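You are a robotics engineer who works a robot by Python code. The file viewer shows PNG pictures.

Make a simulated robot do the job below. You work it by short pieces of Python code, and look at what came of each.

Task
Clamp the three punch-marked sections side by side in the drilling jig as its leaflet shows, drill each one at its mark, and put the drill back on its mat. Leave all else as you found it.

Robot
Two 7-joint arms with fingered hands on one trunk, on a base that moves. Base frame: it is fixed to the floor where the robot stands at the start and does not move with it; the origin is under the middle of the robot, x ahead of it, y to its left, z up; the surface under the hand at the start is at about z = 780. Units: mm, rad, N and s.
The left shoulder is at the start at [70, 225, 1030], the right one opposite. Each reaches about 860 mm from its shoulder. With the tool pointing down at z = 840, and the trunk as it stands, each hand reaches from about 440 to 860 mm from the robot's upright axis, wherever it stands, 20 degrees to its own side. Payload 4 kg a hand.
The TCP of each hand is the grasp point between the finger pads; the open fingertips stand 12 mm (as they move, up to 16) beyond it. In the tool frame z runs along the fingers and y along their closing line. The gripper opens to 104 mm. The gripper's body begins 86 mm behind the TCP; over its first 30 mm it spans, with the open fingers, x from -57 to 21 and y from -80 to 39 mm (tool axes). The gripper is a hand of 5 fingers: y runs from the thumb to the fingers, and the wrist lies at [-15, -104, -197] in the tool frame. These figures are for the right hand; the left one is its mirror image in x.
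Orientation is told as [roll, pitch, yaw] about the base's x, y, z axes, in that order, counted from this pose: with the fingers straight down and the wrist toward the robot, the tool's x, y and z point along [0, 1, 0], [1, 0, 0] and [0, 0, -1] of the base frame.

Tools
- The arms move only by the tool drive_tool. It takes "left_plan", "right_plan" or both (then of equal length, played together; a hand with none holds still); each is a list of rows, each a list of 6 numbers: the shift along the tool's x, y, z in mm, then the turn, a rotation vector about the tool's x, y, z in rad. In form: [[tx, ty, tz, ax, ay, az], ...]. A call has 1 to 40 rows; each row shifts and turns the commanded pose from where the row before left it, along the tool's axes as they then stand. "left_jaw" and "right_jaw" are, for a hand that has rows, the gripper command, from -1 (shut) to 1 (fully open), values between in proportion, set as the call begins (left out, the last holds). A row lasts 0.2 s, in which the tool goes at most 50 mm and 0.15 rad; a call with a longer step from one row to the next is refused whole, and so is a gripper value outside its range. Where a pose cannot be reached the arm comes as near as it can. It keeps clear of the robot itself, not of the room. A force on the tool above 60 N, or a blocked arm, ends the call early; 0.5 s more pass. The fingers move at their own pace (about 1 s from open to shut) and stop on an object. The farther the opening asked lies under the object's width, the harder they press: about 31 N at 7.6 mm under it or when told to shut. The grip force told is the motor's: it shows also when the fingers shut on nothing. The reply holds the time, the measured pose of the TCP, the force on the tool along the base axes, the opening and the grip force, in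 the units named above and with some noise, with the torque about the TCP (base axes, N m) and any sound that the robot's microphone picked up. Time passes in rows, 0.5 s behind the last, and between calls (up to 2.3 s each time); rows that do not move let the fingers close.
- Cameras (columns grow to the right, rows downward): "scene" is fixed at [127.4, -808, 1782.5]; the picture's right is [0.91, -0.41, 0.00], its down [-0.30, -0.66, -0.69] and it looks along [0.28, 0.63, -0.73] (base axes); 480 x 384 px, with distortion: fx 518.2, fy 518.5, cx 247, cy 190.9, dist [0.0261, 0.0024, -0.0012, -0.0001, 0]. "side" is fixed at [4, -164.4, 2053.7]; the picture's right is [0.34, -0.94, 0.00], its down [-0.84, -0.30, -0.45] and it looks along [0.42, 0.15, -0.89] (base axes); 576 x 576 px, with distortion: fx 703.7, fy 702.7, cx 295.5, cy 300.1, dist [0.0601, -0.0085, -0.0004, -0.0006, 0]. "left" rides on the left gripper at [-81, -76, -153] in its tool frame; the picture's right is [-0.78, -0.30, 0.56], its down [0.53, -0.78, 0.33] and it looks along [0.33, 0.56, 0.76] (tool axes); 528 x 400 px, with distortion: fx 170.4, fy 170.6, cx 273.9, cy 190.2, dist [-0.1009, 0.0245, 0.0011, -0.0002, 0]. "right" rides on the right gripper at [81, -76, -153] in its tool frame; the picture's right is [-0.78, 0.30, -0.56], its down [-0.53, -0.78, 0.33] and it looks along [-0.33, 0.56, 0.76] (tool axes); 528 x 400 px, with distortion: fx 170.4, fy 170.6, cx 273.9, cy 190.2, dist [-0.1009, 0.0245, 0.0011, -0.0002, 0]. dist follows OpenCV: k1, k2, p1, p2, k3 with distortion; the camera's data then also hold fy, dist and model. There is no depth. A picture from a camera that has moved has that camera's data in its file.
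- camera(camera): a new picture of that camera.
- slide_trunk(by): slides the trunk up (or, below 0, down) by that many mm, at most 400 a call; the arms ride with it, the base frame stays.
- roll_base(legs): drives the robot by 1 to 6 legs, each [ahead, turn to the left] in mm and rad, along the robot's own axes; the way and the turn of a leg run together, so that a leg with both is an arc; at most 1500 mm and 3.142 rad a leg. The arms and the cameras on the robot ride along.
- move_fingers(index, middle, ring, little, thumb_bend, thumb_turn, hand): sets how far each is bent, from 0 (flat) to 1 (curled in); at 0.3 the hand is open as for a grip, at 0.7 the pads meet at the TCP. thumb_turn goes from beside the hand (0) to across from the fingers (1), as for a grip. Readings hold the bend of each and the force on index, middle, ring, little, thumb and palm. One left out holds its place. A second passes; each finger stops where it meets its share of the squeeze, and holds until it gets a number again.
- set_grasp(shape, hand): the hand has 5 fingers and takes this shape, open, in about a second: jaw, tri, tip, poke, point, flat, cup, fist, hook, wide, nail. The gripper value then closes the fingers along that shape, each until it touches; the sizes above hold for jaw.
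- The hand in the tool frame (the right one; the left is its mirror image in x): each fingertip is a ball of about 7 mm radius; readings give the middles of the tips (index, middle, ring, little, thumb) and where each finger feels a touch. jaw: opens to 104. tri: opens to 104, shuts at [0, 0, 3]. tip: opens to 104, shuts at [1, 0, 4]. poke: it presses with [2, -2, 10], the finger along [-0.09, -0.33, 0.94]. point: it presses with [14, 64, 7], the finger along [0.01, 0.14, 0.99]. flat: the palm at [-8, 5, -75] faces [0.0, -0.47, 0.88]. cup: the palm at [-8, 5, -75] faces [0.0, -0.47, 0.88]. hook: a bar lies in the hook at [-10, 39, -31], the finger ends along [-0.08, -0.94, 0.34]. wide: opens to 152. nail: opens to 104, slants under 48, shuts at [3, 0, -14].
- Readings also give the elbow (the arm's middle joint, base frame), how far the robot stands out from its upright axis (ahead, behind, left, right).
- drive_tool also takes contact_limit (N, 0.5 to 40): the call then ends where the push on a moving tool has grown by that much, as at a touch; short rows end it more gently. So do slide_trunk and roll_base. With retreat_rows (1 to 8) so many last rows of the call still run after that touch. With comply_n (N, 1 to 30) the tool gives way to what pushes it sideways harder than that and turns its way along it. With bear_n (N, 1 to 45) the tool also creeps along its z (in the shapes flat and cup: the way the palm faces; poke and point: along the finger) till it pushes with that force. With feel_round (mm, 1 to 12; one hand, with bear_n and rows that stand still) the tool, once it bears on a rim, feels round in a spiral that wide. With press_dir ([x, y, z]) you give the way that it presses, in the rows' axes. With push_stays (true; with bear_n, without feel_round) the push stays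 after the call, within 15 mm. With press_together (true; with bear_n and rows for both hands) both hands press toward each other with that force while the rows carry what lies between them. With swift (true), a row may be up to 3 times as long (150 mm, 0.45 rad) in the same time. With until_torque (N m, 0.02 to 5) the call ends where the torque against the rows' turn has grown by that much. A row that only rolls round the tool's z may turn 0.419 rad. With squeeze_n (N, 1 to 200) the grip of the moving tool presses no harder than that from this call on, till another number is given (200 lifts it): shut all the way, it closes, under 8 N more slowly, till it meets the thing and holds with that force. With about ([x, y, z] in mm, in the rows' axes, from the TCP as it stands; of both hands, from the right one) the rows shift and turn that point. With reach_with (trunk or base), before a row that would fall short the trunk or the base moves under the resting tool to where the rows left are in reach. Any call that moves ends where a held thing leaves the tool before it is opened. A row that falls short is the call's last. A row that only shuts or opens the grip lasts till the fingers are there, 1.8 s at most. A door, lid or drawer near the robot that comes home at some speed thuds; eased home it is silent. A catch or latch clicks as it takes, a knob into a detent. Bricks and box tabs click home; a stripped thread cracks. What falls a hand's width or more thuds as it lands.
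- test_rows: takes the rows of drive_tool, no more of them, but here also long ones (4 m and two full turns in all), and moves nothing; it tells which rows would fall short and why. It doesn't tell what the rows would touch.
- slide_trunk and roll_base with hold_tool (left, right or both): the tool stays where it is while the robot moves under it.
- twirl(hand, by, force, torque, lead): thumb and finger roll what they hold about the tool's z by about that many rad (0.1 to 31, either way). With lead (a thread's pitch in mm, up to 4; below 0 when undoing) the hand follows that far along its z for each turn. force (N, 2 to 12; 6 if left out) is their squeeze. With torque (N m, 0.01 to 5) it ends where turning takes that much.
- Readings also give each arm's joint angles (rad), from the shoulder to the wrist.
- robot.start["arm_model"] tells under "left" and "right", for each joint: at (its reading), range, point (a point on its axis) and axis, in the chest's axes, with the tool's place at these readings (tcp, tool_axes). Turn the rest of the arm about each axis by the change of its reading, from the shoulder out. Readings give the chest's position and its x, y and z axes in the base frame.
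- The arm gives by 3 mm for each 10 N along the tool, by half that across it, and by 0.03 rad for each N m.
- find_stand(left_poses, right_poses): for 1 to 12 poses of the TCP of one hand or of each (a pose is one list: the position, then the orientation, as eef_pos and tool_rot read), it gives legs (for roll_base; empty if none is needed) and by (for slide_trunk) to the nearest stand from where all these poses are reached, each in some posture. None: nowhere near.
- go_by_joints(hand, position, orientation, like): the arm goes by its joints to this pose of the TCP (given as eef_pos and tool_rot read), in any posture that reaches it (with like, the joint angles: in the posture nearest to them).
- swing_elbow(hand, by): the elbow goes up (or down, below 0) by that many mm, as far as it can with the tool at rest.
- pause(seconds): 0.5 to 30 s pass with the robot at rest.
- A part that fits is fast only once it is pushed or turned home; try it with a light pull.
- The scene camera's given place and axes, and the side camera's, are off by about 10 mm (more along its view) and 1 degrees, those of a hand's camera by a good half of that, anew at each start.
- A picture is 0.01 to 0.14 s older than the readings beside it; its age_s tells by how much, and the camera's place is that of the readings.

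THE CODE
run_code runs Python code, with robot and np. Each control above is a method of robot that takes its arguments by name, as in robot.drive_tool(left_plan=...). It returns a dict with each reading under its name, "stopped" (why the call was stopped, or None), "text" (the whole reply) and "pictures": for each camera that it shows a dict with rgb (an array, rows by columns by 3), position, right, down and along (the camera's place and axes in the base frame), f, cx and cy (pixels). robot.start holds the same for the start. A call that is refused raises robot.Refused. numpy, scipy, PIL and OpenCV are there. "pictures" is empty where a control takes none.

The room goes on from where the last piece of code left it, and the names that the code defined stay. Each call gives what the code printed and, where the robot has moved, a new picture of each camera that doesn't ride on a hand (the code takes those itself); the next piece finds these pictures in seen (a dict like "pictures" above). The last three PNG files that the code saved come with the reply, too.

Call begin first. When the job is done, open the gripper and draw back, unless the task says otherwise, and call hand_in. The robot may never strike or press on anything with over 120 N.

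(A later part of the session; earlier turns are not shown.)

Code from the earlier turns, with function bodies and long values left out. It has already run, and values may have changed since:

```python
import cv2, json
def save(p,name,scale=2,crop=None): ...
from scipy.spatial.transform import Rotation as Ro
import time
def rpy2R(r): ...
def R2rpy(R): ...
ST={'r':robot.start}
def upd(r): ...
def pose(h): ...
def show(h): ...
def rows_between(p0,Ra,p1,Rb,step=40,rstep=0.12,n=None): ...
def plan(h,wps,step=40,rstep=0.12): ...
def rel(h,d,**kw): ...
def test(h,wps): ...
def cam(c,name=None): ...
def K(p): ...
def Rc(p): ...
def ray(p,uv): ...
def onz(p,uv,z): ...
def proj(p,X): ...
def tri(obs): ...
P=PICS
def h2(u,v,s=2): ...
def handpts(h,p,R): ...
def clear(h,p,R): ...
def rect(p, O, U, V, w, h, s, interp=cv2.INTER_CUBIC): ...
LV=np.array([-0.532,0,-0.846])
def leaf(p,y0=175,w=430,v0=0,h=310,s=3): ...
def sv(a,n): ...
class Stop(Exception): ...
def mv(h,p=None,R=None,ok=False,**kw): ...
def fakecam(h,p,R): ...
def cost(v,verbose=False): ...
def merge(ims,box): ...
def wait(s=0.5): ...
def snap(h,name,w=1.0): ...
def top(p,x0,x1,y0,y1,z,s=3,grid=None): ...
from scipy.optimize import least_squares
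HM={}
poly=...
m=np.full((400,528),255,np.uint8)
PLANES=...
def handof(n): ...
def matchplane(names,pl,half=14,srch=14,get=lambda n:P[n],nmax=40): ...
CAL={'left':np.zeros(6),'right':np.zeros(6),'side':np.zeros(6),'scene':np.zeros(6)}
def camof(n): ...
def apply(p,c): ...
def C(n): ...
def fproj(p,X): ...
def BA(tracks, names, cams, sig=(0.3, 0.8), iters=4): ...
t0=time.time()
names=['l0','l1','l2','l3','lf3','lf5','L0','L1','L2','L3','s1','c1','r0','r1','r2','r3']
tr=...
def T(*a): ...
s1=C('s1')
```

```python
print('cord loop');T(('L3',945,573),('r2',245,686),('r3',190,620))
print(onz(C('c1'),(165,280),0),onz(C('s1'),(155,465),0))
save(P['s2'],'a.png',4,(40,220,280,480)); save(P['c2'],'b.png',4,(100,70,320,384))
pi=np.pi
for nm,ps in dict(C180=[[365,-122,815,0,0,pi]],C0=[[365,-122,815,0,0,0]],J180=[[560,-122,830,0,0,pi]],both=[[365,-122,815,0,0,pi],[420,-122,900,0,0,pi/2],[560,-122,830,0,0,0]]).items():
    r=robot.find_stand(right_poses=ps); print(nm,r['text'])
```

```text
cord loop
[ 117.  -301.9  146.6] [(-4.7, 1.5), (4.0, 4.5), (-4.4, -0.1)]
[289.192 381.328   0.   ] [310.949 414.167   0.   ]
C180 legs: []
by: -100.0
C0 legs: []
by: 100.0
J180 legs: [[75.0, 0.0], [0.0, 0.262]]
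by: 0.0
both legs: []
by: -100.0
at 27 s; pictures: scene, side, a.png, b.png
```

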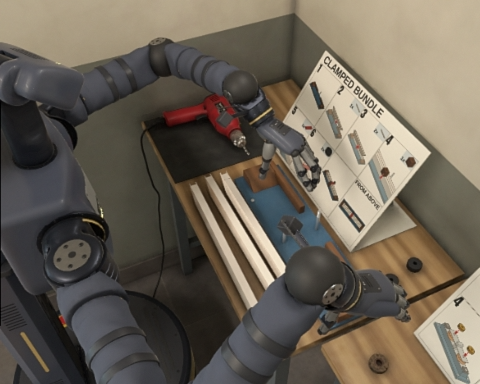

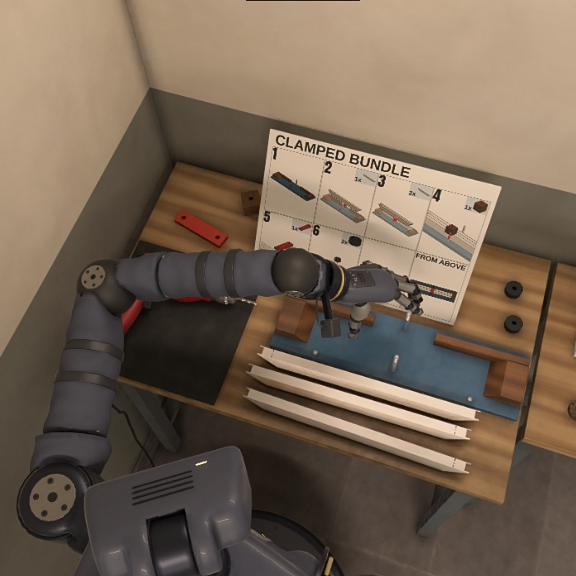

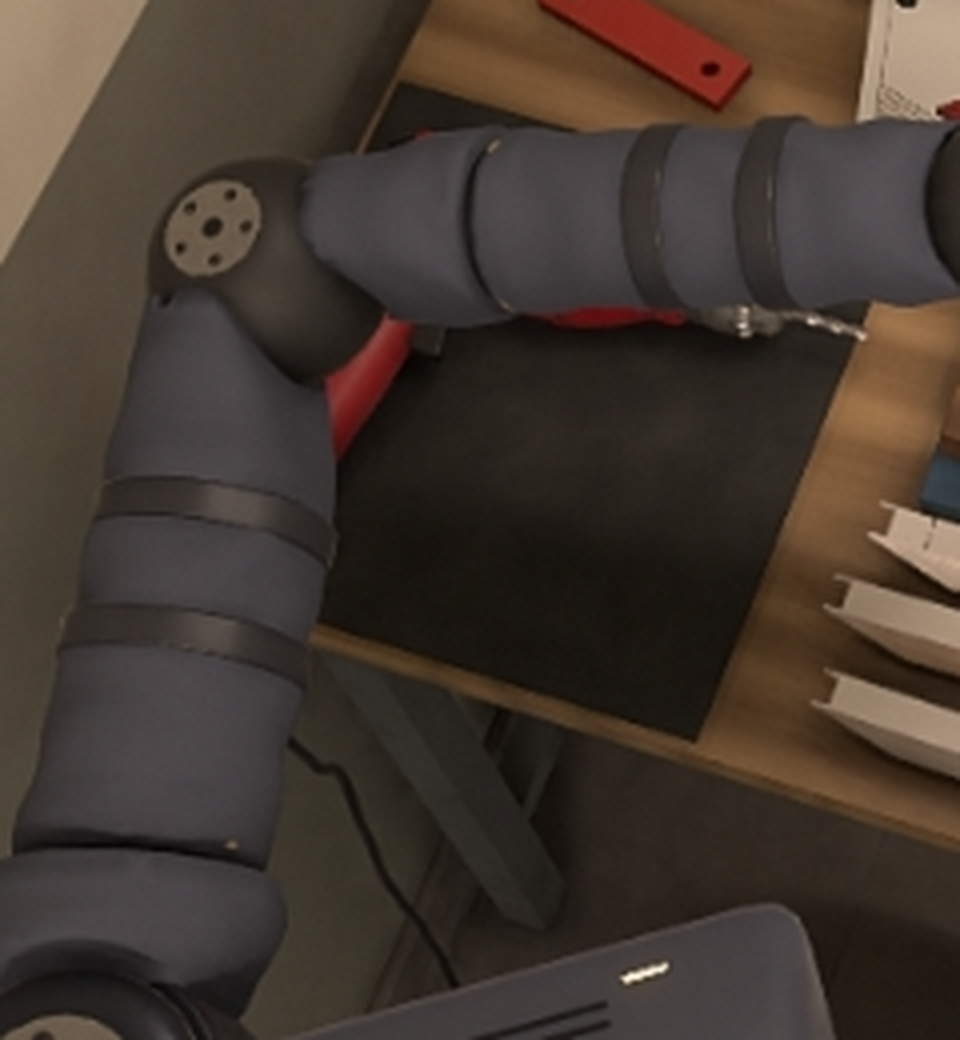

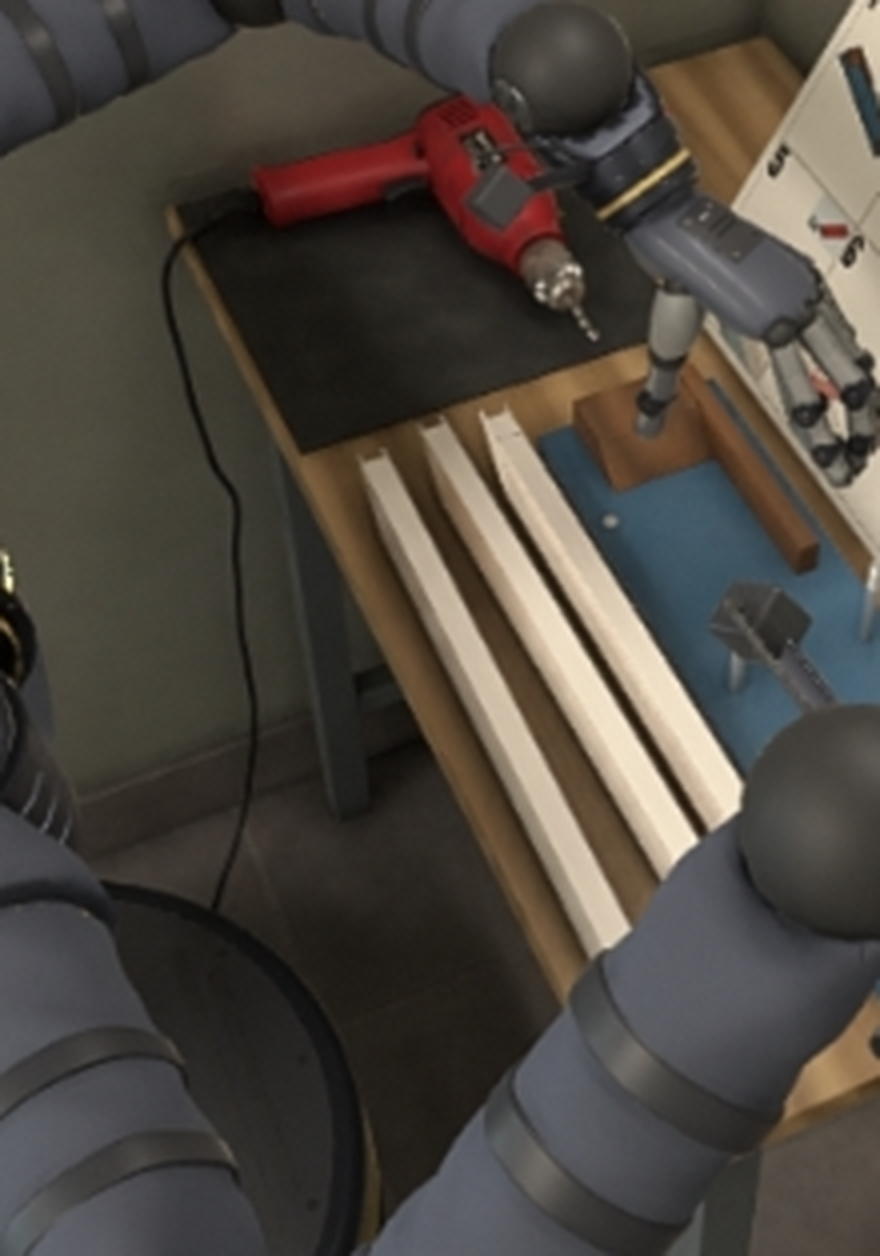

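```python
AM=robot.start['arm_model']
def rodr(a,t):
    Kk=np.array([[0,-a[2],a[1]],[a[2],0,-a[0]],[-a[1],a[0],0]]); return np.eye(3)+np.sin(t)*Kk+(1-np.cos(t))*Kk@Kk
AMn={h:dict(at=np.array(m['at']),rg=np.array(m['range']),pt=np.array(m['point']),ax=np.array([np.array(a)/np.linalg.norm(a) for a in m['axis']]),tcp=np.array(m['tcp']),R=np.array(m['tool_axes']).T) for h,m in AM.items()}
def chest():
    r=ST['r']; return np.array(r['chest position']),np.array(r['chest axes']).T
def mkchest(x=0,y=0,hd=0,z=1030.4): return np.array([x,y,z]),Ro.from_euler('z',hd).as_matrix()
def FK(h,q,ch=None):
    m=AMn[h]; t,R=ch if ch is not None else chest(); t=t.copy(); pts=[];axs=[]
    for i in range(7):
        pts.append(R@m['pt'][i]+t); axs.append(R@m['ax'][i])
        Ri=rodr(m['ax'][i],q[i]-m['at'][i]); t=t+R@(m['pt'][i]-Ri@m['pt'][i]); R=R@Ri
    return R@m['tcp']+t,R@m['R'],np.array(pts),np.array(axs)
def IK(h,p,R,q,ch=None,it=60):
    m=AMn[h];q=np.array(q,float)
    for k in range(it):
        pp,RR,pts,axs=FK(h,q,ch); e=np.r_[(p-pp)/300,Ro.from_matrix(R@RR.T).as_rotvec()]
        if np.linalg.norm(e)<1e-3: return q,True
        J=np.r_[np.cross(axs,pp-pts).T/300,axs.T]
        for _ in range(2):
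            dq=J.T@np.linalg.solve(J@J.T+1e-3*np.eye(6),e)
            lim=((q<=m['rg'][:,0]+0.051)&(dq<0))|((q>=m['rg'][:,1]-0.051)&(dq>0))
            if not lim.any(): break
            J[:,lim]=0
        dq*=min(1,0.5/np.abs(dq).max()) ; q=np.clip(q+dq,m['rg'][:,0]+0.05,m['rg'][:,1]-0.05)
    return q,False
def margin(h,q): m=AMn[h]; return np.minimum(q-m['rg'][:,0],m['rg'][:,1]-q).min()
def sols(h,p,R,ch=None,n=30,pr=True):
    if np.ndim(R)==1:R=rpy2R(R)
    m=AMn[h]; out=[]
    for k in range(n):
        q,ok=IK(h,np.array(p,float),R,np.random.uniform(m['rg'][:,0],m['rg'][:,1]),ch)
        if ok: out.append(q)
    out.sort(key=lambda q:-margin(h,q))
    if pr:
        for q in out[:pr if pr>1 else 6]: f=FK(h,q,ch); print(q.round(2),'m%.2f'%margin(h,q),'elbow',f[2][3].round(),'wrist',f[2][5].round())
        if not out: print('none')
    return out
def Q(h): return np.array(ST['r'][h+'_joint angles'])
for h in('left','right'): print(FK(h,Q(h))[0],pose(h)[0],FK(h,Q(h))[2][3],ST['r'][h+'_elbow'])
for z in (1030,930,1200):
  print('trunk',z)
  for yaw in (pi,pi/2,0,-pi/2):
    print('yaw',round(yaw,2)); sols('right',(365 if yaw==pi else 450,-122,815 if yaw==pi else 900),(0,0,yaw),mkchest(z=z),pr=3,n=20)
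```

```text
[ 520.386 -119.031  960.437] [ 520.4 -119.9  960.5] [ 388.521  312.544 1050.151] [388.5, 312.7, 1048.9]
[ 447.443 -497.498 1049.143] [ 447.9 -498.7 1048.5] [ 111.226 -551.975 1043.303] [110.3, -554.0, 1045.7]
trunk 1030
yaw 3.14
[ 1.67  0.59 -1.74  1.85  2.22 -1.65 -1.91] m0.36 elbow [ 354. -392. 1054.] wrist [ 469. -107. 1012.]
[ 2.13  0.38 -2.34  1.85 -0.54  1.32  0.87] m0.22 elbow [ 342. -334. 1183.] wrist [ 469. -107. 1012.]
[ 1.38  0.59 -1.38  1.85 -1.07  1.86  1.37] m0.14 elbow [ 350. -392.  978.] wrist [ 469. -107. 1012.]
yaw 1.57
code16:26: RuntimeWarning: divide by zero encountered in scalar divide
  dq*=min(1,0.5/np.abs(dq).max()) ; q=np.clip(q+dq,m['rg'][:,0]+0.05,m['rg'][:,1]-0.05)
[ 2.05  0.88 -1.97  1.92  2.29 -0.95 -0.78] m0.58 elbow [ 272. -468. 1127.] wrist [ 465. -226. 1097.]
[ 2.06  0.88 -1.98  1.92  2.29 -0.95 -0.78] m0.57 elbow [ 272. -468. 1129.] wrist [ 465. -226. 1097.]
[ 1.3   0.84 -1.01  1.92 -1.3   1.41  2.63] m0.38 elbow [ 297. -459.  978.] wrist [ 465. -226. 1097.]
yaw 0
[ 2.36  0.66 -2.17  2.3  -1.84  1.12 -1.47] m0.21 elbow [ 269. -414. 1215.] wrist [ 346. -137. 1097.]
[ 1.52  0.76 -1.26  2.31  1.07 -1.75  1.42] m0.21 elbow [ 323. -438. 1023.] wrist [ 346. -137. 1097.]
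[ 1.9   0.79 -1.66  2.31  1.19 -1.49  1.54] m0.21 elbow [ 305. -445. 1107.] wrist [ 346. -137. 1097.]
yaw -1.57
[ 2.38  0.12 -2.31  1.82 -1.02  1.57 -0.37] m0.26 elbow [ 306. -248. 1260.] wrist [ 435.  -18. 1097.]
[ 2.18  0.26 -2.06  1.82 -1.2   1.8  -0.26] m0.20 elbow [ 341. -293. 1207.] wrist [ 435.  -18. 1097.]
[ 2.09  0.3  -1.96  1.82  1.88 -1.9   2.92] m0.08 elbow [ 352. -305. 1182.] wrist [ 435.  -18. 1097.]
trunk 930
yaw 3.14
[ 2.4   0.34 -2.39  1.82 -0.32  1.49  0.78] m0.17 elbow [ 294. -322. 1152.] wrist [ 469. -107. 1012.]
[ 1.74  0.59 -1.53  1.82  2.37 -1.85 -1.78] m0.16 elbow [ 351. -392.  979.] wrist [ 469. -107. 1012.]
[ 1.61  0.58 -1.36  1.82  2.32 -1.93 -1.69] m0.08 elbow [ 357. -389.  945.] wrist [ 469. -107. 1012.]
yaw 1.57
[ 2.25  0.83 -1.94  1.8  -0.68  1.13  2.38] m0.62 elbow [ 258. -457. 1072.] wrist [ 465. -226. 1097.]
[ 2.32  0.81 -2.04  1.8  -0.61  1.09  2.33] m0.53 elbow [ 252. -452. 1087.] wrist [ 465. -226. 1097.]
[ 1.34  0.65 -0.69  1.8   1.84 -1.74 -0.37] m0.27 elbow [ 338. -413.  884.] wrist [ 465. -226. 1097.]
yaw 0
[ 2.08  0.77 -1.53  2.17  1.46 -1.58  1.4 ] m0.34 elbow [ 289. -439. 1053.] wrist [ 346. -137. 1097.]
[ 2.8   0.53 -2.36  2.17  1.78 -0.93  1.37] m0.16 elbow [ 180. -379. 1201.] wrist [ 346. -137. 1097.]
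[-0.52  2.49  1.    2.17  1.67 -1.13  1.41] m0.08 elbow [ 215. -412. 1161.] wrist [ 345. -137. 1097.]
yaw -1.57
[ 2.5   0.18 -2.2   1.7   2.18 -1.79  2.63] m0.21 elbow [ 274. -268. 1186.] wrist [ 435.  -17. 1097.]
[ 2.35  0.27 -2.    1.7   2.06 -1.95  2.73] m0.06 elbow [ 305. -295. 1151.] wrist [ 435.  -18. 1097.]
[ 2.35  0.27 -2.    1.7  -1.09  1.96 -0.41] m0.05 elbow [ 306. -295. 1150.] wrist [ 435.  -18. 1097.]
trunk 1200
yaw 3.14
[ 1.28  0.53 -1.77  1.68  1.87 -1.53 -2.03] m0.48 elbow [ 350. -376. 1111.] wrist [ 469. -107. 1012.]
[ 1.57  0.42 -2.18  1.68 -0.99  1.25  0.98] m0.39 elbow [ 378. -345. 1189.] wrist [ 469. -107. 1012.]
[ 1.67  0.35 -2.32  1.68  2.28 -1.16 -2.24] m0.24 elbow [ 385. -325. 1217.] wrist [ 469. -107. 1012.]
yaw 1.57
[ 0.7   0.71 -0.74  1.89 -1.7   1.4   2.41] m0.59 elbow [ 247. -431. 1012.] wrist [ 465. -226. 1097.]
[ 0.87  0.82 -0.99  1.89 -1.59  1.23  2.43] m0.58 elbow [ 259. -455. 1056.] wrist [ 465. -226. 1097.]
[ 0.62  0.64 -0.62  1.89  1.38 -1.5  -0.74] m0.51 elbow [ 241. -413.  989.] wrist [ 465. -226. 1097.]
yaw 0
[ 0.64  0.64 -0.94  2.27  0.36 -1.72  1.1 ] m0.24 elbow [ 244. -409.  988.] wrist [ 346. -137. 1097.]
[ 1.37  0.78 -1.74  2.27  0.61 -1.43  1.62] m0.24 elbow [ 314. -442. 1148.] wrist [ 346. -137. 1097.]
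[ 0.09 -0.28 -0.18  2.27 -0.34 -1.73 -0.05] m0.12 elbow [ 117. -130.  887.] wrist [ 346. -137. 1097.]
yaw -1.57
[ 1.76  0.23 -2.12  1.79 -1.53  1.69 -0.08] m0.32 elbow [ 391. -283. 1252.] wrist [ 435.  -18. 1097.]
[ 1.71  0.26 -2.05  1.79 -1.58  1.75 -0.08] m0.25 elbow [ 392. -293. 1235.] wrist [ 435.  -18. 1097.]
[ 1.94  0.09 -2.34  1.79 -1.35  1.45 -0.11] m0.22 elbow [ 382. -241. 1307.] wrist [ 435.  -18. 1097.]
at 27 s; pictures: none, as the robot has not moved
```

```python
print('tip');T(('l0',815,551),('r0',340,409),('r1',199,319),('L1',438,578),('L2',412,733))
print('strap holes');T(('l0',586,471),('r0',290,226),('r1',171,160));T(('r0',212,155),('r1',59,66),('L2',308,723))
print('block hole');T(('l0',570,366),('r0',389,185),('s2',250.5,198.5))
P['s3']=None
sv(top(C('l0'),380,820,100,440,800,2.2,20),'a.png')
save(P['l0'],'b.png',5,(235,255,425,400))
save(P['r0'],'c.png',5,(0,50,220,220))
```

```text
tip
[543.6 131.4 813.6] [(-0.1, -0.6), (-0.5, 0.5), (-0.7, 0.4), (0.1, -0.2), (-0.6, -0.4)]
strap holes
[671.1 266.2 795.4] [(0.2, -0.6), (-0.2, -0.0), (-0.8, -0.1)]
[700.7 366.4 778.9] [(-0.7, -1.0), (1.9, 2.3), (-0.4, 0.0)]
block hole
[766.9 229.2 819.9] [(0.6, -0.2), (-0.3, -0.2), (-0.3, -0.3)]
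at 27 s; pictures: a.png, b.png, c.png
```

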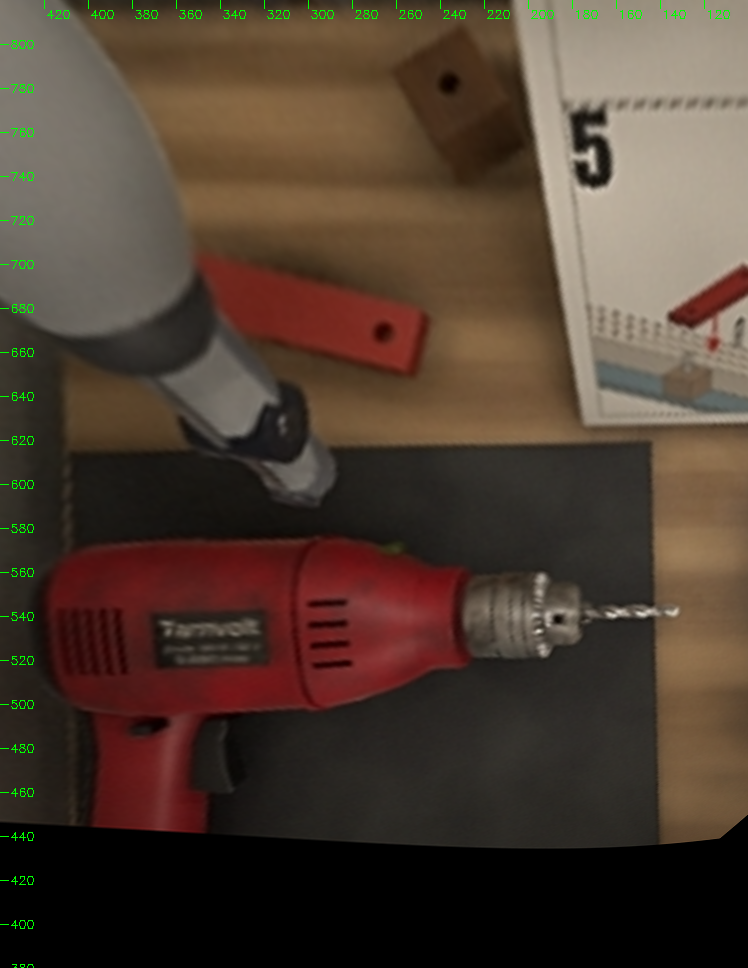

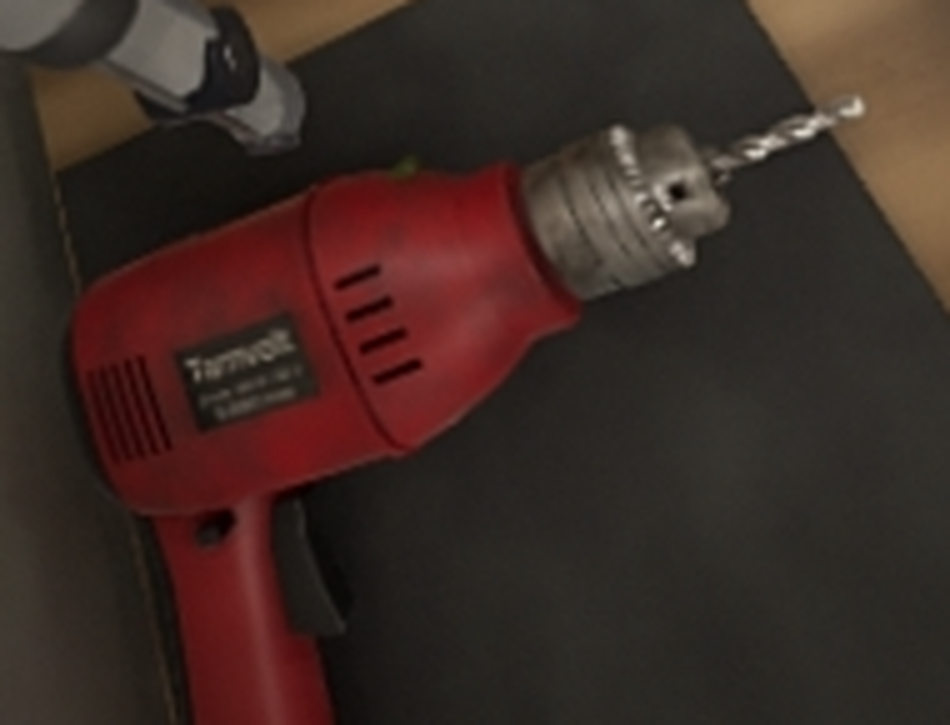

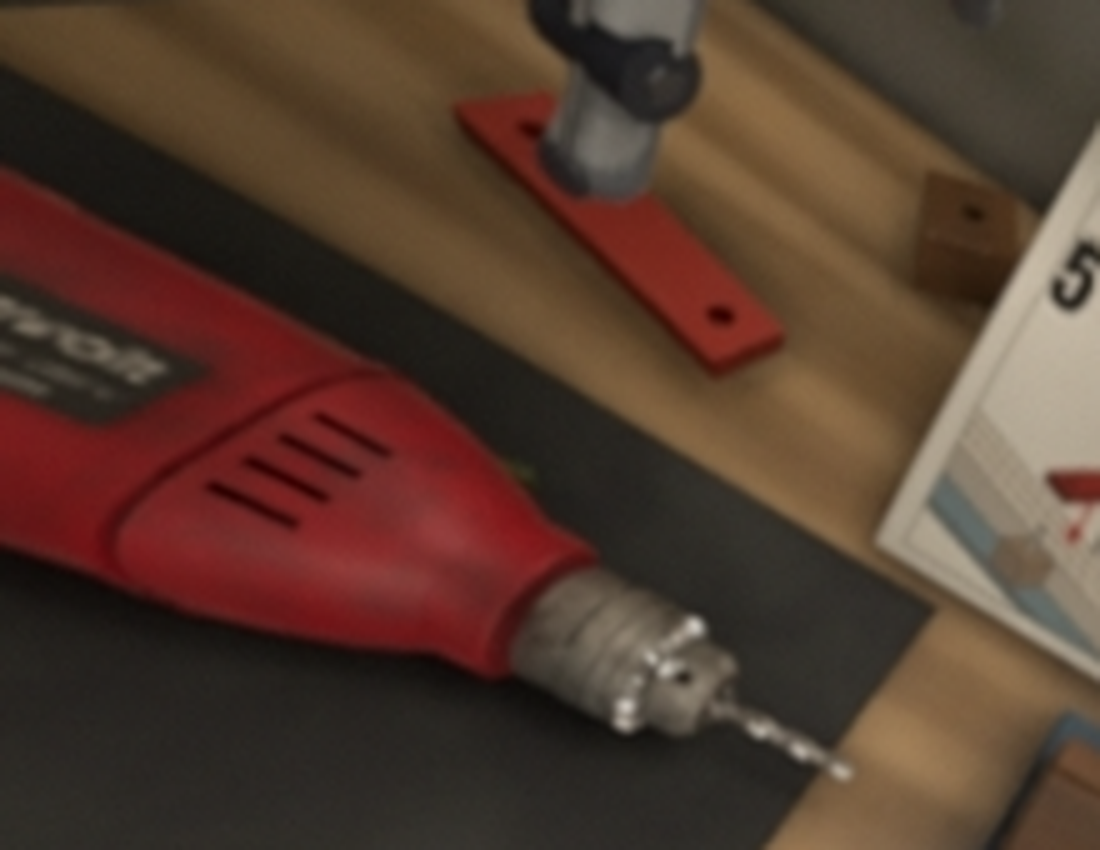

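```python
def mvL(p,R,n=4,lim=405,**kw):
    p0,Ra=pose('left'); Rb=Ra if R is None else (R if np.ndim(R)==2 else rpy2R(R)); rv=Ro.from_matrix(Ra.T@Rb).as_rotvec()
    for i in range(1,n+1):
        mv('left',p0+(np.array(p)-p0)*i/n,Ra@Ro.from_rotvec(rv*i/n).as_matrix(),quiet=True,**kw)
        print(ST['r']['left_elbow'],ST['r']['stands out'][2])
        if ST['r']['stands out'][2]>lim and i<n: raise Stop('elbow near wall')
    show('left')
mvL((600,-80,1030),(0,0,-0.2),n=2)
mvL((650,50,1060),(0,0,0),n=4)
```

```text
[384.4, 286.3, 1108.2] 350.0
[379.6, 229.7, 1148.9] 308.0
left t 29.1 pos [601.2, -79.9, 1029.5] rot [0.004, -0.001, -0.202] F [0.1, -0.3, 0.2] T [0.04, 0.03, 0.0] gap 103.8 gf 0.0 ff [0.0, 0.0, 0.0, 0.0, 0.0, 0.0]
[376.5, 249.0, 1148.8] 318.0
[373.6, 263.8, 1152.8] 336.0
[372.2, 285.8, 1151.9] 357.0
[369.7, 299.2, 1152.8] 374.0
left t 32.6 pos [648.9, 53.0, 1059.3] rot [-0.005, -0.003, 0.001] F [0.2, -0.1, -0.3] T [-0.02, -0.02, -0.01] gap 103.8 gf 0.0 ff [0.0, 0.0, 0.1, 0.0, 0.0, 0.0]
at 33 s; pictures: scene, side
```

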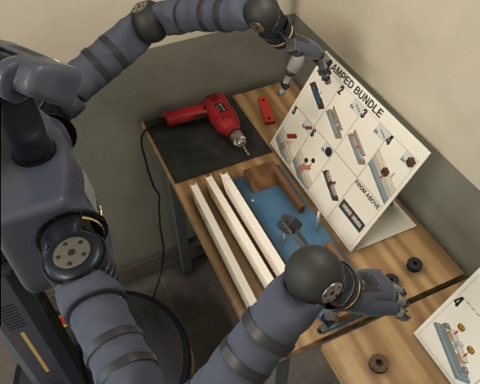

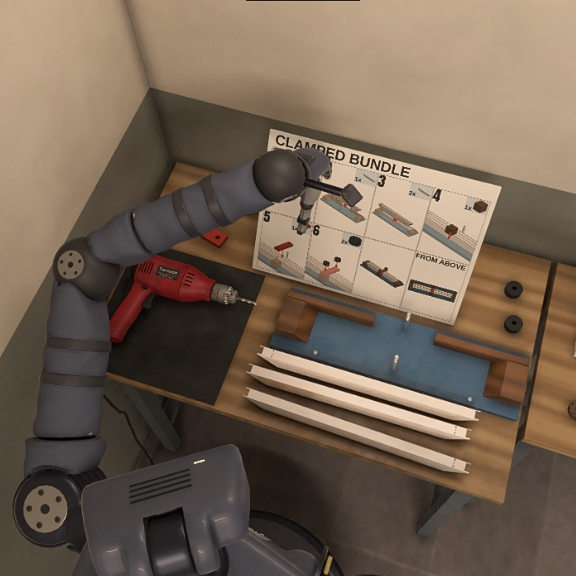

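```python
upd(robot.slide_trunk(by=70)); show('right'); show('left')
S=sols('right',(470,-400,1120),(0,0,0.3),pr=12)
q1=[q for q in S if q[4]>0 and q[5]<0 and q[0]>1][0]; q0=Q('right')
for t in np.linspace(0,1,9): f=FK('right',q0+(q1-q0)*t); print(f[0].round(),f[2][3].round())
```

```text
right t 34.0 pos [447.5, -498.8, 1118.6] rot [0.0, 0.002, 0.0] F [0.2, 0.0, 0.5] T [-0.02, -0.01, 0.0] gap 103.6 gf 0.1 ff [0.0, 0.0, 0.1, 0.0, 0.1, 0.0]
left t 34.0 pos [649.4, 51.9, 1128.4] rot [-0.001, -0.001, 0.0] F [0.1, -0.5, 0.1] T [0.03, 0.0, 0.01] gap 103.8 gf 0.1 ff [0.1, 0.0, 0.0, 0.1, 0.1, 0.0]
[-0.19  1.84  0.66  1.78  1.89 -1.31  0.1 ] m0.70 elbow [ 105. -539. 1195.] wrist [ 375. -445. 1317.]
[ 1.58  1.34 -0.85  1.78  1.63 -1.64  0.16] m0.37 elbow [ 161. -542. 1114.] wrist [ 375. -445. 1317.]
[ 1.23  1.19 -0.36  1.78  1.48 -1.83  0.16] m0.17 elbow [ 200. -528. 1074.] wrist [ 375. -445. 1317.]
[ 2.58 -0.24  2.02  1.78 -1.86 -1.35 -1.65] m0.16 elbow [ 252. -165. 1370.] wrist [ 375. -445. 1317.]
[ 0.1   2.4  -0.12  1.78  2.59 -0.82 -0.34] m0.16 elbow [  65. -449. 1343.] wrist [ 375. -445. 1317.]
[ 2.57 -0.24  2.01  1.78 -1.85 -1.36 -1.65] m0.16 elbow [ 254. -164. 1369.] wrist [ 375. -445. 1317.]
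[ 1.2   1.15 -0.3   1.78  1.45 -1.87  0.15] m0.14 elbow [ 207. -524. 1068.] wrist [ 375. -445. 1317.]
[ 1.2   1.15 -0.3   1.78  1.45 -1.87  0.15] m0.13 elbow [ 208. -523. 1067.] wrist [ 375. -445. 1317.]
[ 0.11  2.33 -0.06  1.78 -0.66  0.86  2.89] m0.11 elbow [  65. -465. 1328.] wrist [ 375. -445. 1317.]
[ 2.27 -0.32  1.67  1.78  1.53  1.66  1.44] m0.08 elbow [ 316. -140. 1306.] wrist [ 375. -445. 1317.]
[ 2.01 -0.3   1.37  1.78 -1.4  -1.93 -1.68] m0.08 elbow [ 359. -145. 1241.] wrist [ 375. -445. 1317.]
[ 0.12  2.29 -0.03  1.78 -0.72  0.89  2.93] m0.07 elbow [  65. -473. 1318.] wrist [ 375. -445. 1317.]
[ 448. -498. 1118.] [ 110. -552. 1114.]
[ 489. -377. 1197.] [ 117. -552. 1115.]
[ 486. -316. 1325.] [ 123. -551. 1115.]
[ 479. -348. 1442.] [ 130. -550. 1115.]
[ 503. -439. 1486.] [ 136. -548. 1115.]
[ 550. -518. 1433.] [ 142. -547. 1115.]
[ 581. -530. 1315.] [ 148. -546. 1114.]
[ 557. -475. 1194.] [ 155. -544. 1114.]
[ 470. -400. 1120.] [ 161. -542. 1114.]
at 34 s; pictures: scene, side
```

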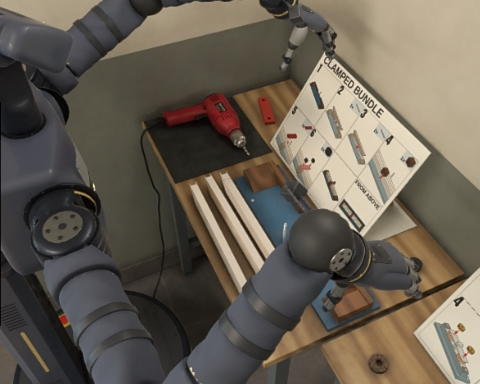

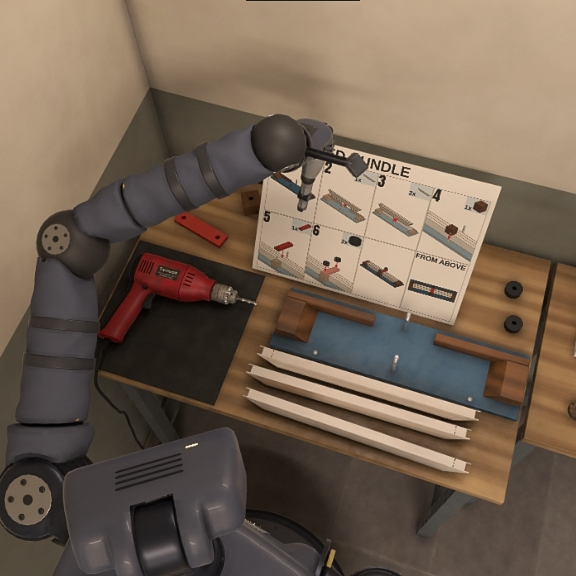

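```python
def goj(h,p,R,like=None):
    if np.ndim(R)==2: R=R2rpy(R)
    a=dict(hand=h,position=[float(x) for x in p],orientation=[float(x) for x in R])
    if like is not None: a['like']=[float(x) for x in like]
    r=upd(robot.go_by_joints(**a)); show(h); print(Q(h),ST['r'][h+'_elbow'])
    if r['stopped']: raise Stop(r['stopped'])
goj('right',(470,-400,1120),(0,0,0.3),q1)
mv('right',(470,-160,960),(0,0,0.8)); print(Q('right'),ST['r']['right_elbow'])
test('right',[((430,-130,920),(0,0,2.0)),((365,-122,900),(0,0,pi)),((365,-122,815),None)])
```

```text
right t 39.4 pos [470.6, -399.2, 1120.3] rot [0.0, 0.002, 0.298] F [-0.1, -0.7, 0.1] T [-0.02, 0.01, 0.01] gap 103.6 gf 0.1 ff [0.1, 0.1, 0.1, 0.0, 0.1, 0.0]
[ 1.566  1.326 -0.827  1.775  1.621 -1.656  0.164] [165.8, -539.6, 1110.4]
right t 41.4 pos [471.0, -160.7, 960.8] rot [-0.001, 0.002, 0.803] F [0.1, -0.2, -0.2] T [-0.01, -0.03, 0.0] gap 103.6 gf 0.0 ff [0.0, 0.0, 0.1, 0.0, 0.0, 0.0]
[ 1.29   1.011 -1.025  2.133  1.431 -1.288  0.279] [254.0, -495.2, 1054.1]
every row is in reach
right fingertips at the last pose, as now bent (base frame): [[305.0, -128.0, 811.0], [304.0, -111.0, 810.0], [304.0, -94.0, 814.0], [306.0, -79.0, 833.0], [422.0, -122.0, 812.0]]
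at 41 s; pictures: scene, side
```

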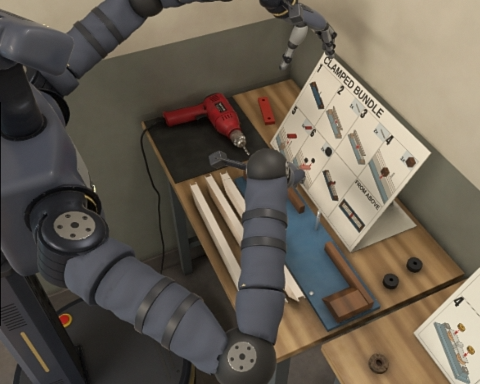

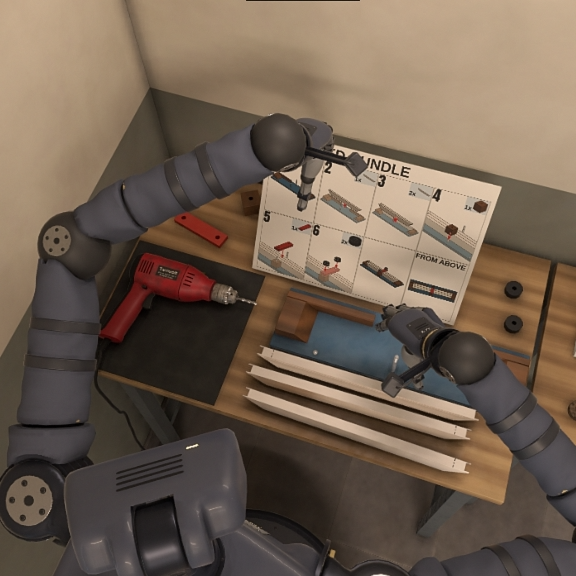

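```python
def grip(h,v,n=5,**kw):
    r=upd(robot.drive_tool(**{h+'_plan':[[0]*6]*n,h+'_jaw':v},**kw)); show(h); print(r[h+'_bend'],r[h+'_fingertips']); return r
snap('right','R0'); snap('left','L4',0)
mv('right',(470,-130,930),(0,0,1.57)); snap('right','R1')
mv('right',(430,-130,920),(0,0,2.3)); snap('right','R2')
mv('right',(365,-122,900),(0,0,pi)); snap('right','R3'); print(Q('right'),ST['r']['right_elbow'])
for v in(0,-0.4,-0.65): grip('right',v)
snap('right','R4',0); snap('left','L5',0)
save(P['R1'],'a.png',2);save(P['R4'],'b.png',2);save(P['L5'],'c.png',2)
```

```text
right t 44.3 pos [467.2, -127.9, 928.4] rot [-0.001, -0.001, 1.572] F [0.1, -0.3, -0.1] T [0.0, -0.03, 0.05] gap 103.6 gf 0.1 ff [0.0, 0.0, 0.0, 0.1, 0.0, 0.0]
right t 47.0 pos [431.2, -129.2, 918.3] rot [-0.003, 0.0, 2.299] F [0.6, -0.4, -0.1] T [0.03, 0.01, -0.03] gap 103.6 gf 0.1 ff [0.1, 0.1, 0.1, 0.0, 0.0, 0.0]
right t 50.0 pos [363.8, -121.8, 899.0] rot [0.003, 0.003, 3.141] F [-0.5, -0.4, 0.1] T [-0.01, -0.02, 0.02] gap 103.6 gf 0.1 ff [0.1, 0.0, 0.0, 0.0, 0.1, 0.0]
[ 1.445  0.595 -1.438  1.852  2.119 -1.834 -1.778] [351.0, -393.7, 1071.5]
right t 52.9 pos [364.1, -121.7, 898.9] rot [0.001, 0.001, 3.139] F [-0.7, 0.5, -0.1] T [-0.01, 0.04, 0.04] gap 51.3 gf 0.1 ff [0.0, 0.0, 0.0, 0.0, 0.0, 0.0]
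[0.51, 0.51, 0.5, 0.5, 0.51, 1.0] [[5.9, 32.0, 4.2], [-10.7, 32.3, 3.0], [-27.0, 34.6, -0.6], [-42.7, 36.5, -12.3], [0.1, -34.1, 2.7]]
right t 54.7 pos [364.1, -121.7, 898.9] rot [0.001, 0.001, 3.139] F [1.5, -0.7, 0.5] T [-0.04, 0.0, -0.01] gap 31.8 gf 0.0 ff [0.0, 0.1, 0.1, 0.0, 0.0, 0.1]
[0.58, 0.58, 0.58, 0.58, 0.58, 1.0] [[6.2, 23.1, 3.8], [-11.1, 23.5, 4.1], [-27.1, 22.2, -0.5], [-43.6, 24.7, -12.1], [0.1, -23.3, 2.6]]
right t 56.7 pos [364.1, -121.7, 898.9] rot [0.001, 0.001, 3.139] F [-0.9, 0.3, 0.1] T [0.02, 0.03, -0.02] gap 17.3 gf 0.1 ff [0.1, 0.0, 0.0, 0.0, 0.1, 0.0]
[0.63, 0.63, 0.63, 0.62, 0.63, 1.0] [[5.2, 16.0, 3.7], [-11.1, 16.1, 4.3], [-27.3, 16.3, 0.3], [-43.6, 18.9, -12.3], [-0.3, -16.7, 3.9]]
at 57 s; pictures: scene, side, a.png, b.png, c.png
```

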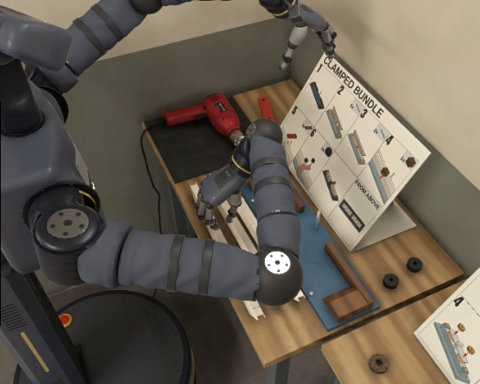

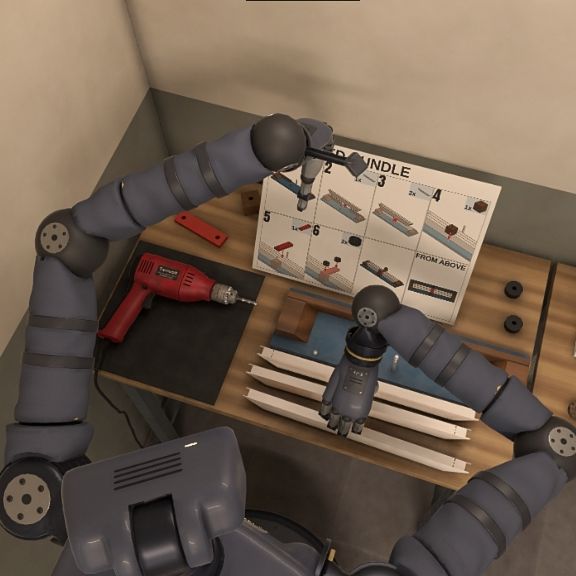

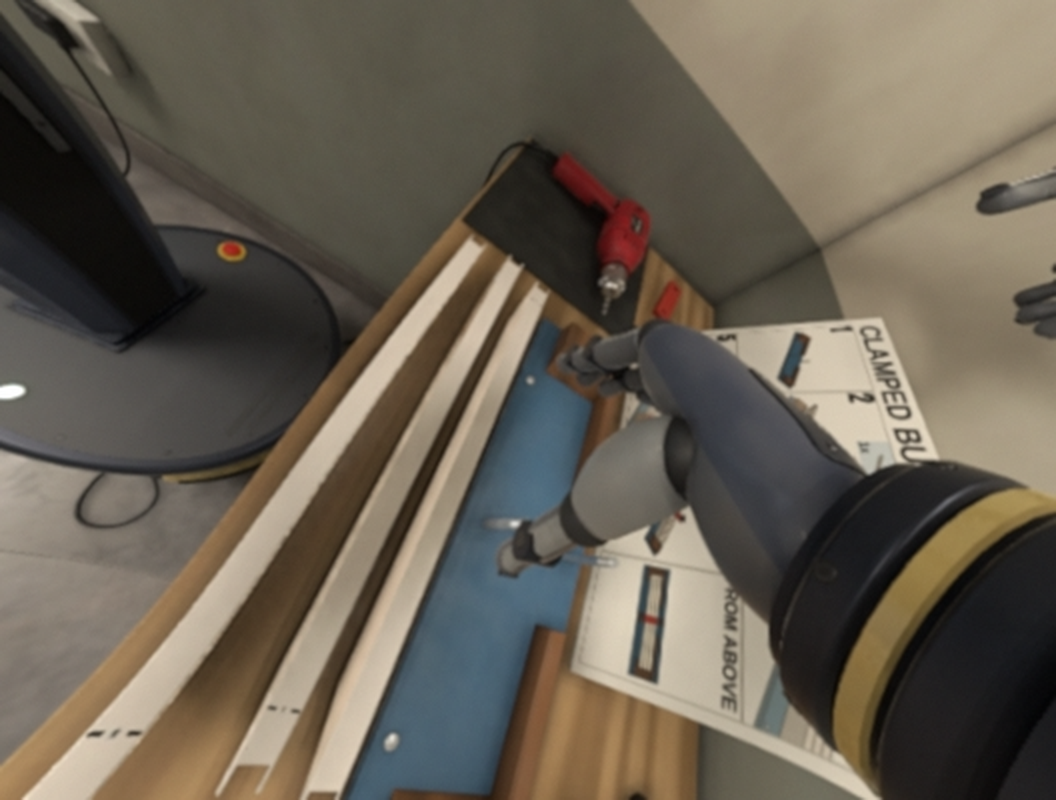

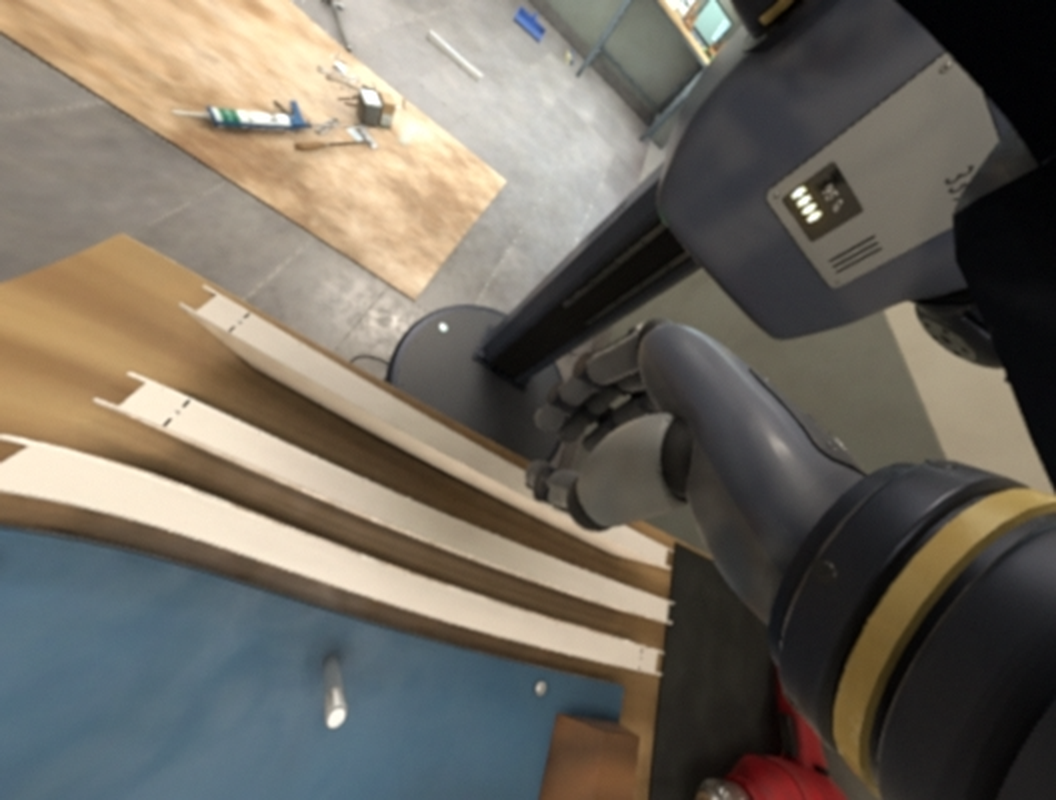

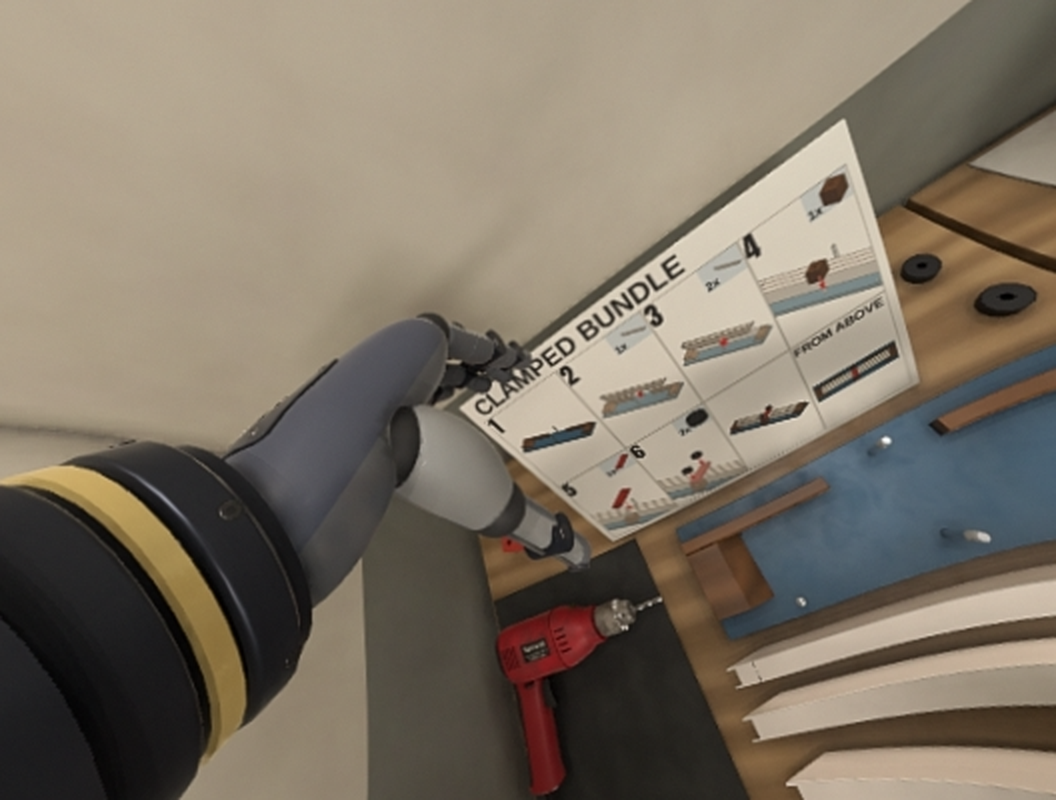

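```python
PLANES['sec']=((485,110,820.),(0,-1,0),(-1,0,0),460,145,2); PLANES['jig']=((630,100,792.),(0,-1,0),(-1,0,0),520,160,2); PLANES['tab']=((850,420,780.),(0,-1,0),(-1,0,0),1000,520,1.5)
PLANES['mat']=((620,420,825.),(0,-1,0),(-1,0,0),320,250,2)
np.seterr(all='ignore')
names=['l0','l2','l3','lf3','L0','L1','L2','L3','L4','s1','c1','r1','r2','r3','R0','R1','R2','R3']
tr=sum([matchplane(names,pl,get=C,srch=10,nmax=25) for pl in PLANES],[]); print(len(tr))
X=BA(tr,names,['left','right','side','scene'],iters=3)
sv(np.vstack([top(C(n),340,490,-350,110,820,3,20) for n in('R3','R0')]),'a.png')
sv(np.vstack([top(C(n),470,630,-400,100,792,2.8,20) for n in('L4','L1','r1')]),'b.png')
save(P['R1'],'c.png',6,(0,0,120,110))
```

```text
568
left [ 6.694  2.905 -4.343  3.041  1.827  2.08 ] +- [0.443 0.324 0.486 0.856 0.649 0.755]
right [-0.736 -2.318 -1.21  -5.131  0.939  2.359] +- [0.413 0.311 0.509 0.738 0.627 0.755]
side [ -1.629  -7.106   3.825 -10.001 -13.106  13.314] +- [3.177 3.069 1.297 2.384 2.484 1.229]
scene [ -5.233  -1.353   4.243 -15.384  -5.39   -3.55 ] +- [3.485 2.674 1.59  2.116 2.721 1.423]
l0 5 med 0.31 [-0.1  0.   0.   0.1 -0.1  0. ]
l2 213 med 0.11 [-0.2 -0.3  0.3 -0.6 -0.4 -0.9]
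l3 194 med 0.11 [-0.3  1.   0.2 -0.9 -1.6 -0.4]
lf3 202 med 0.13 [-0.  -0.8 -0.2 -0.3  0.  -1. ]
L0 303 med 0.06 [ 0.6  0.1 -0.2  0.4  1.4  0.8]
L1 264 med 0.09 [-0.1 -0.2 -0.2  1.1 -0.2  1.3]
L2 235 med 0.09 [0.1 0.4 0.2 0.2 1.1 0.4]
L3 160 med 0.15 [ 0.3 -0.2 -0.1  0.2  0.2 -1. ]
L4 144 med 0.12 [-0.3  0.1 -0.  -0.1 -0.4  0.8]
s1 288 med 0.09 [-0. -0.  0. -0. -0.  0.]
c1 216 med 0.08 [-0. -0.  0. -0. -0. -0.]
r1 273 med 0.14 [ 0.1  0.  -0.  -0.9 -0.1  0.7]
r2 290 med 0.13 [-0.3 -0.3 -0.3  0.6 -0.1 -0.3]
r3 152 med 0.14 [ 0.3  0.1 -0.1  0.   0.3  0.7]
R0 324 med 0.14 [ 0.4 -0.1  0.3  0.7  0.8 -0.9]
R1 186 med 0.16 [-0.4  0.1  0.1 -0.3 -1.   0.4]
R2 182 med 0.16 [ 0.   0.2  0.  -0.2  0.5 -0.3]
R3 113 med 0.12 [-0.1  0.   0.   0.1 -0.3 -0.2]
at 57 s; pictures: a.png, b.png, c.png
```

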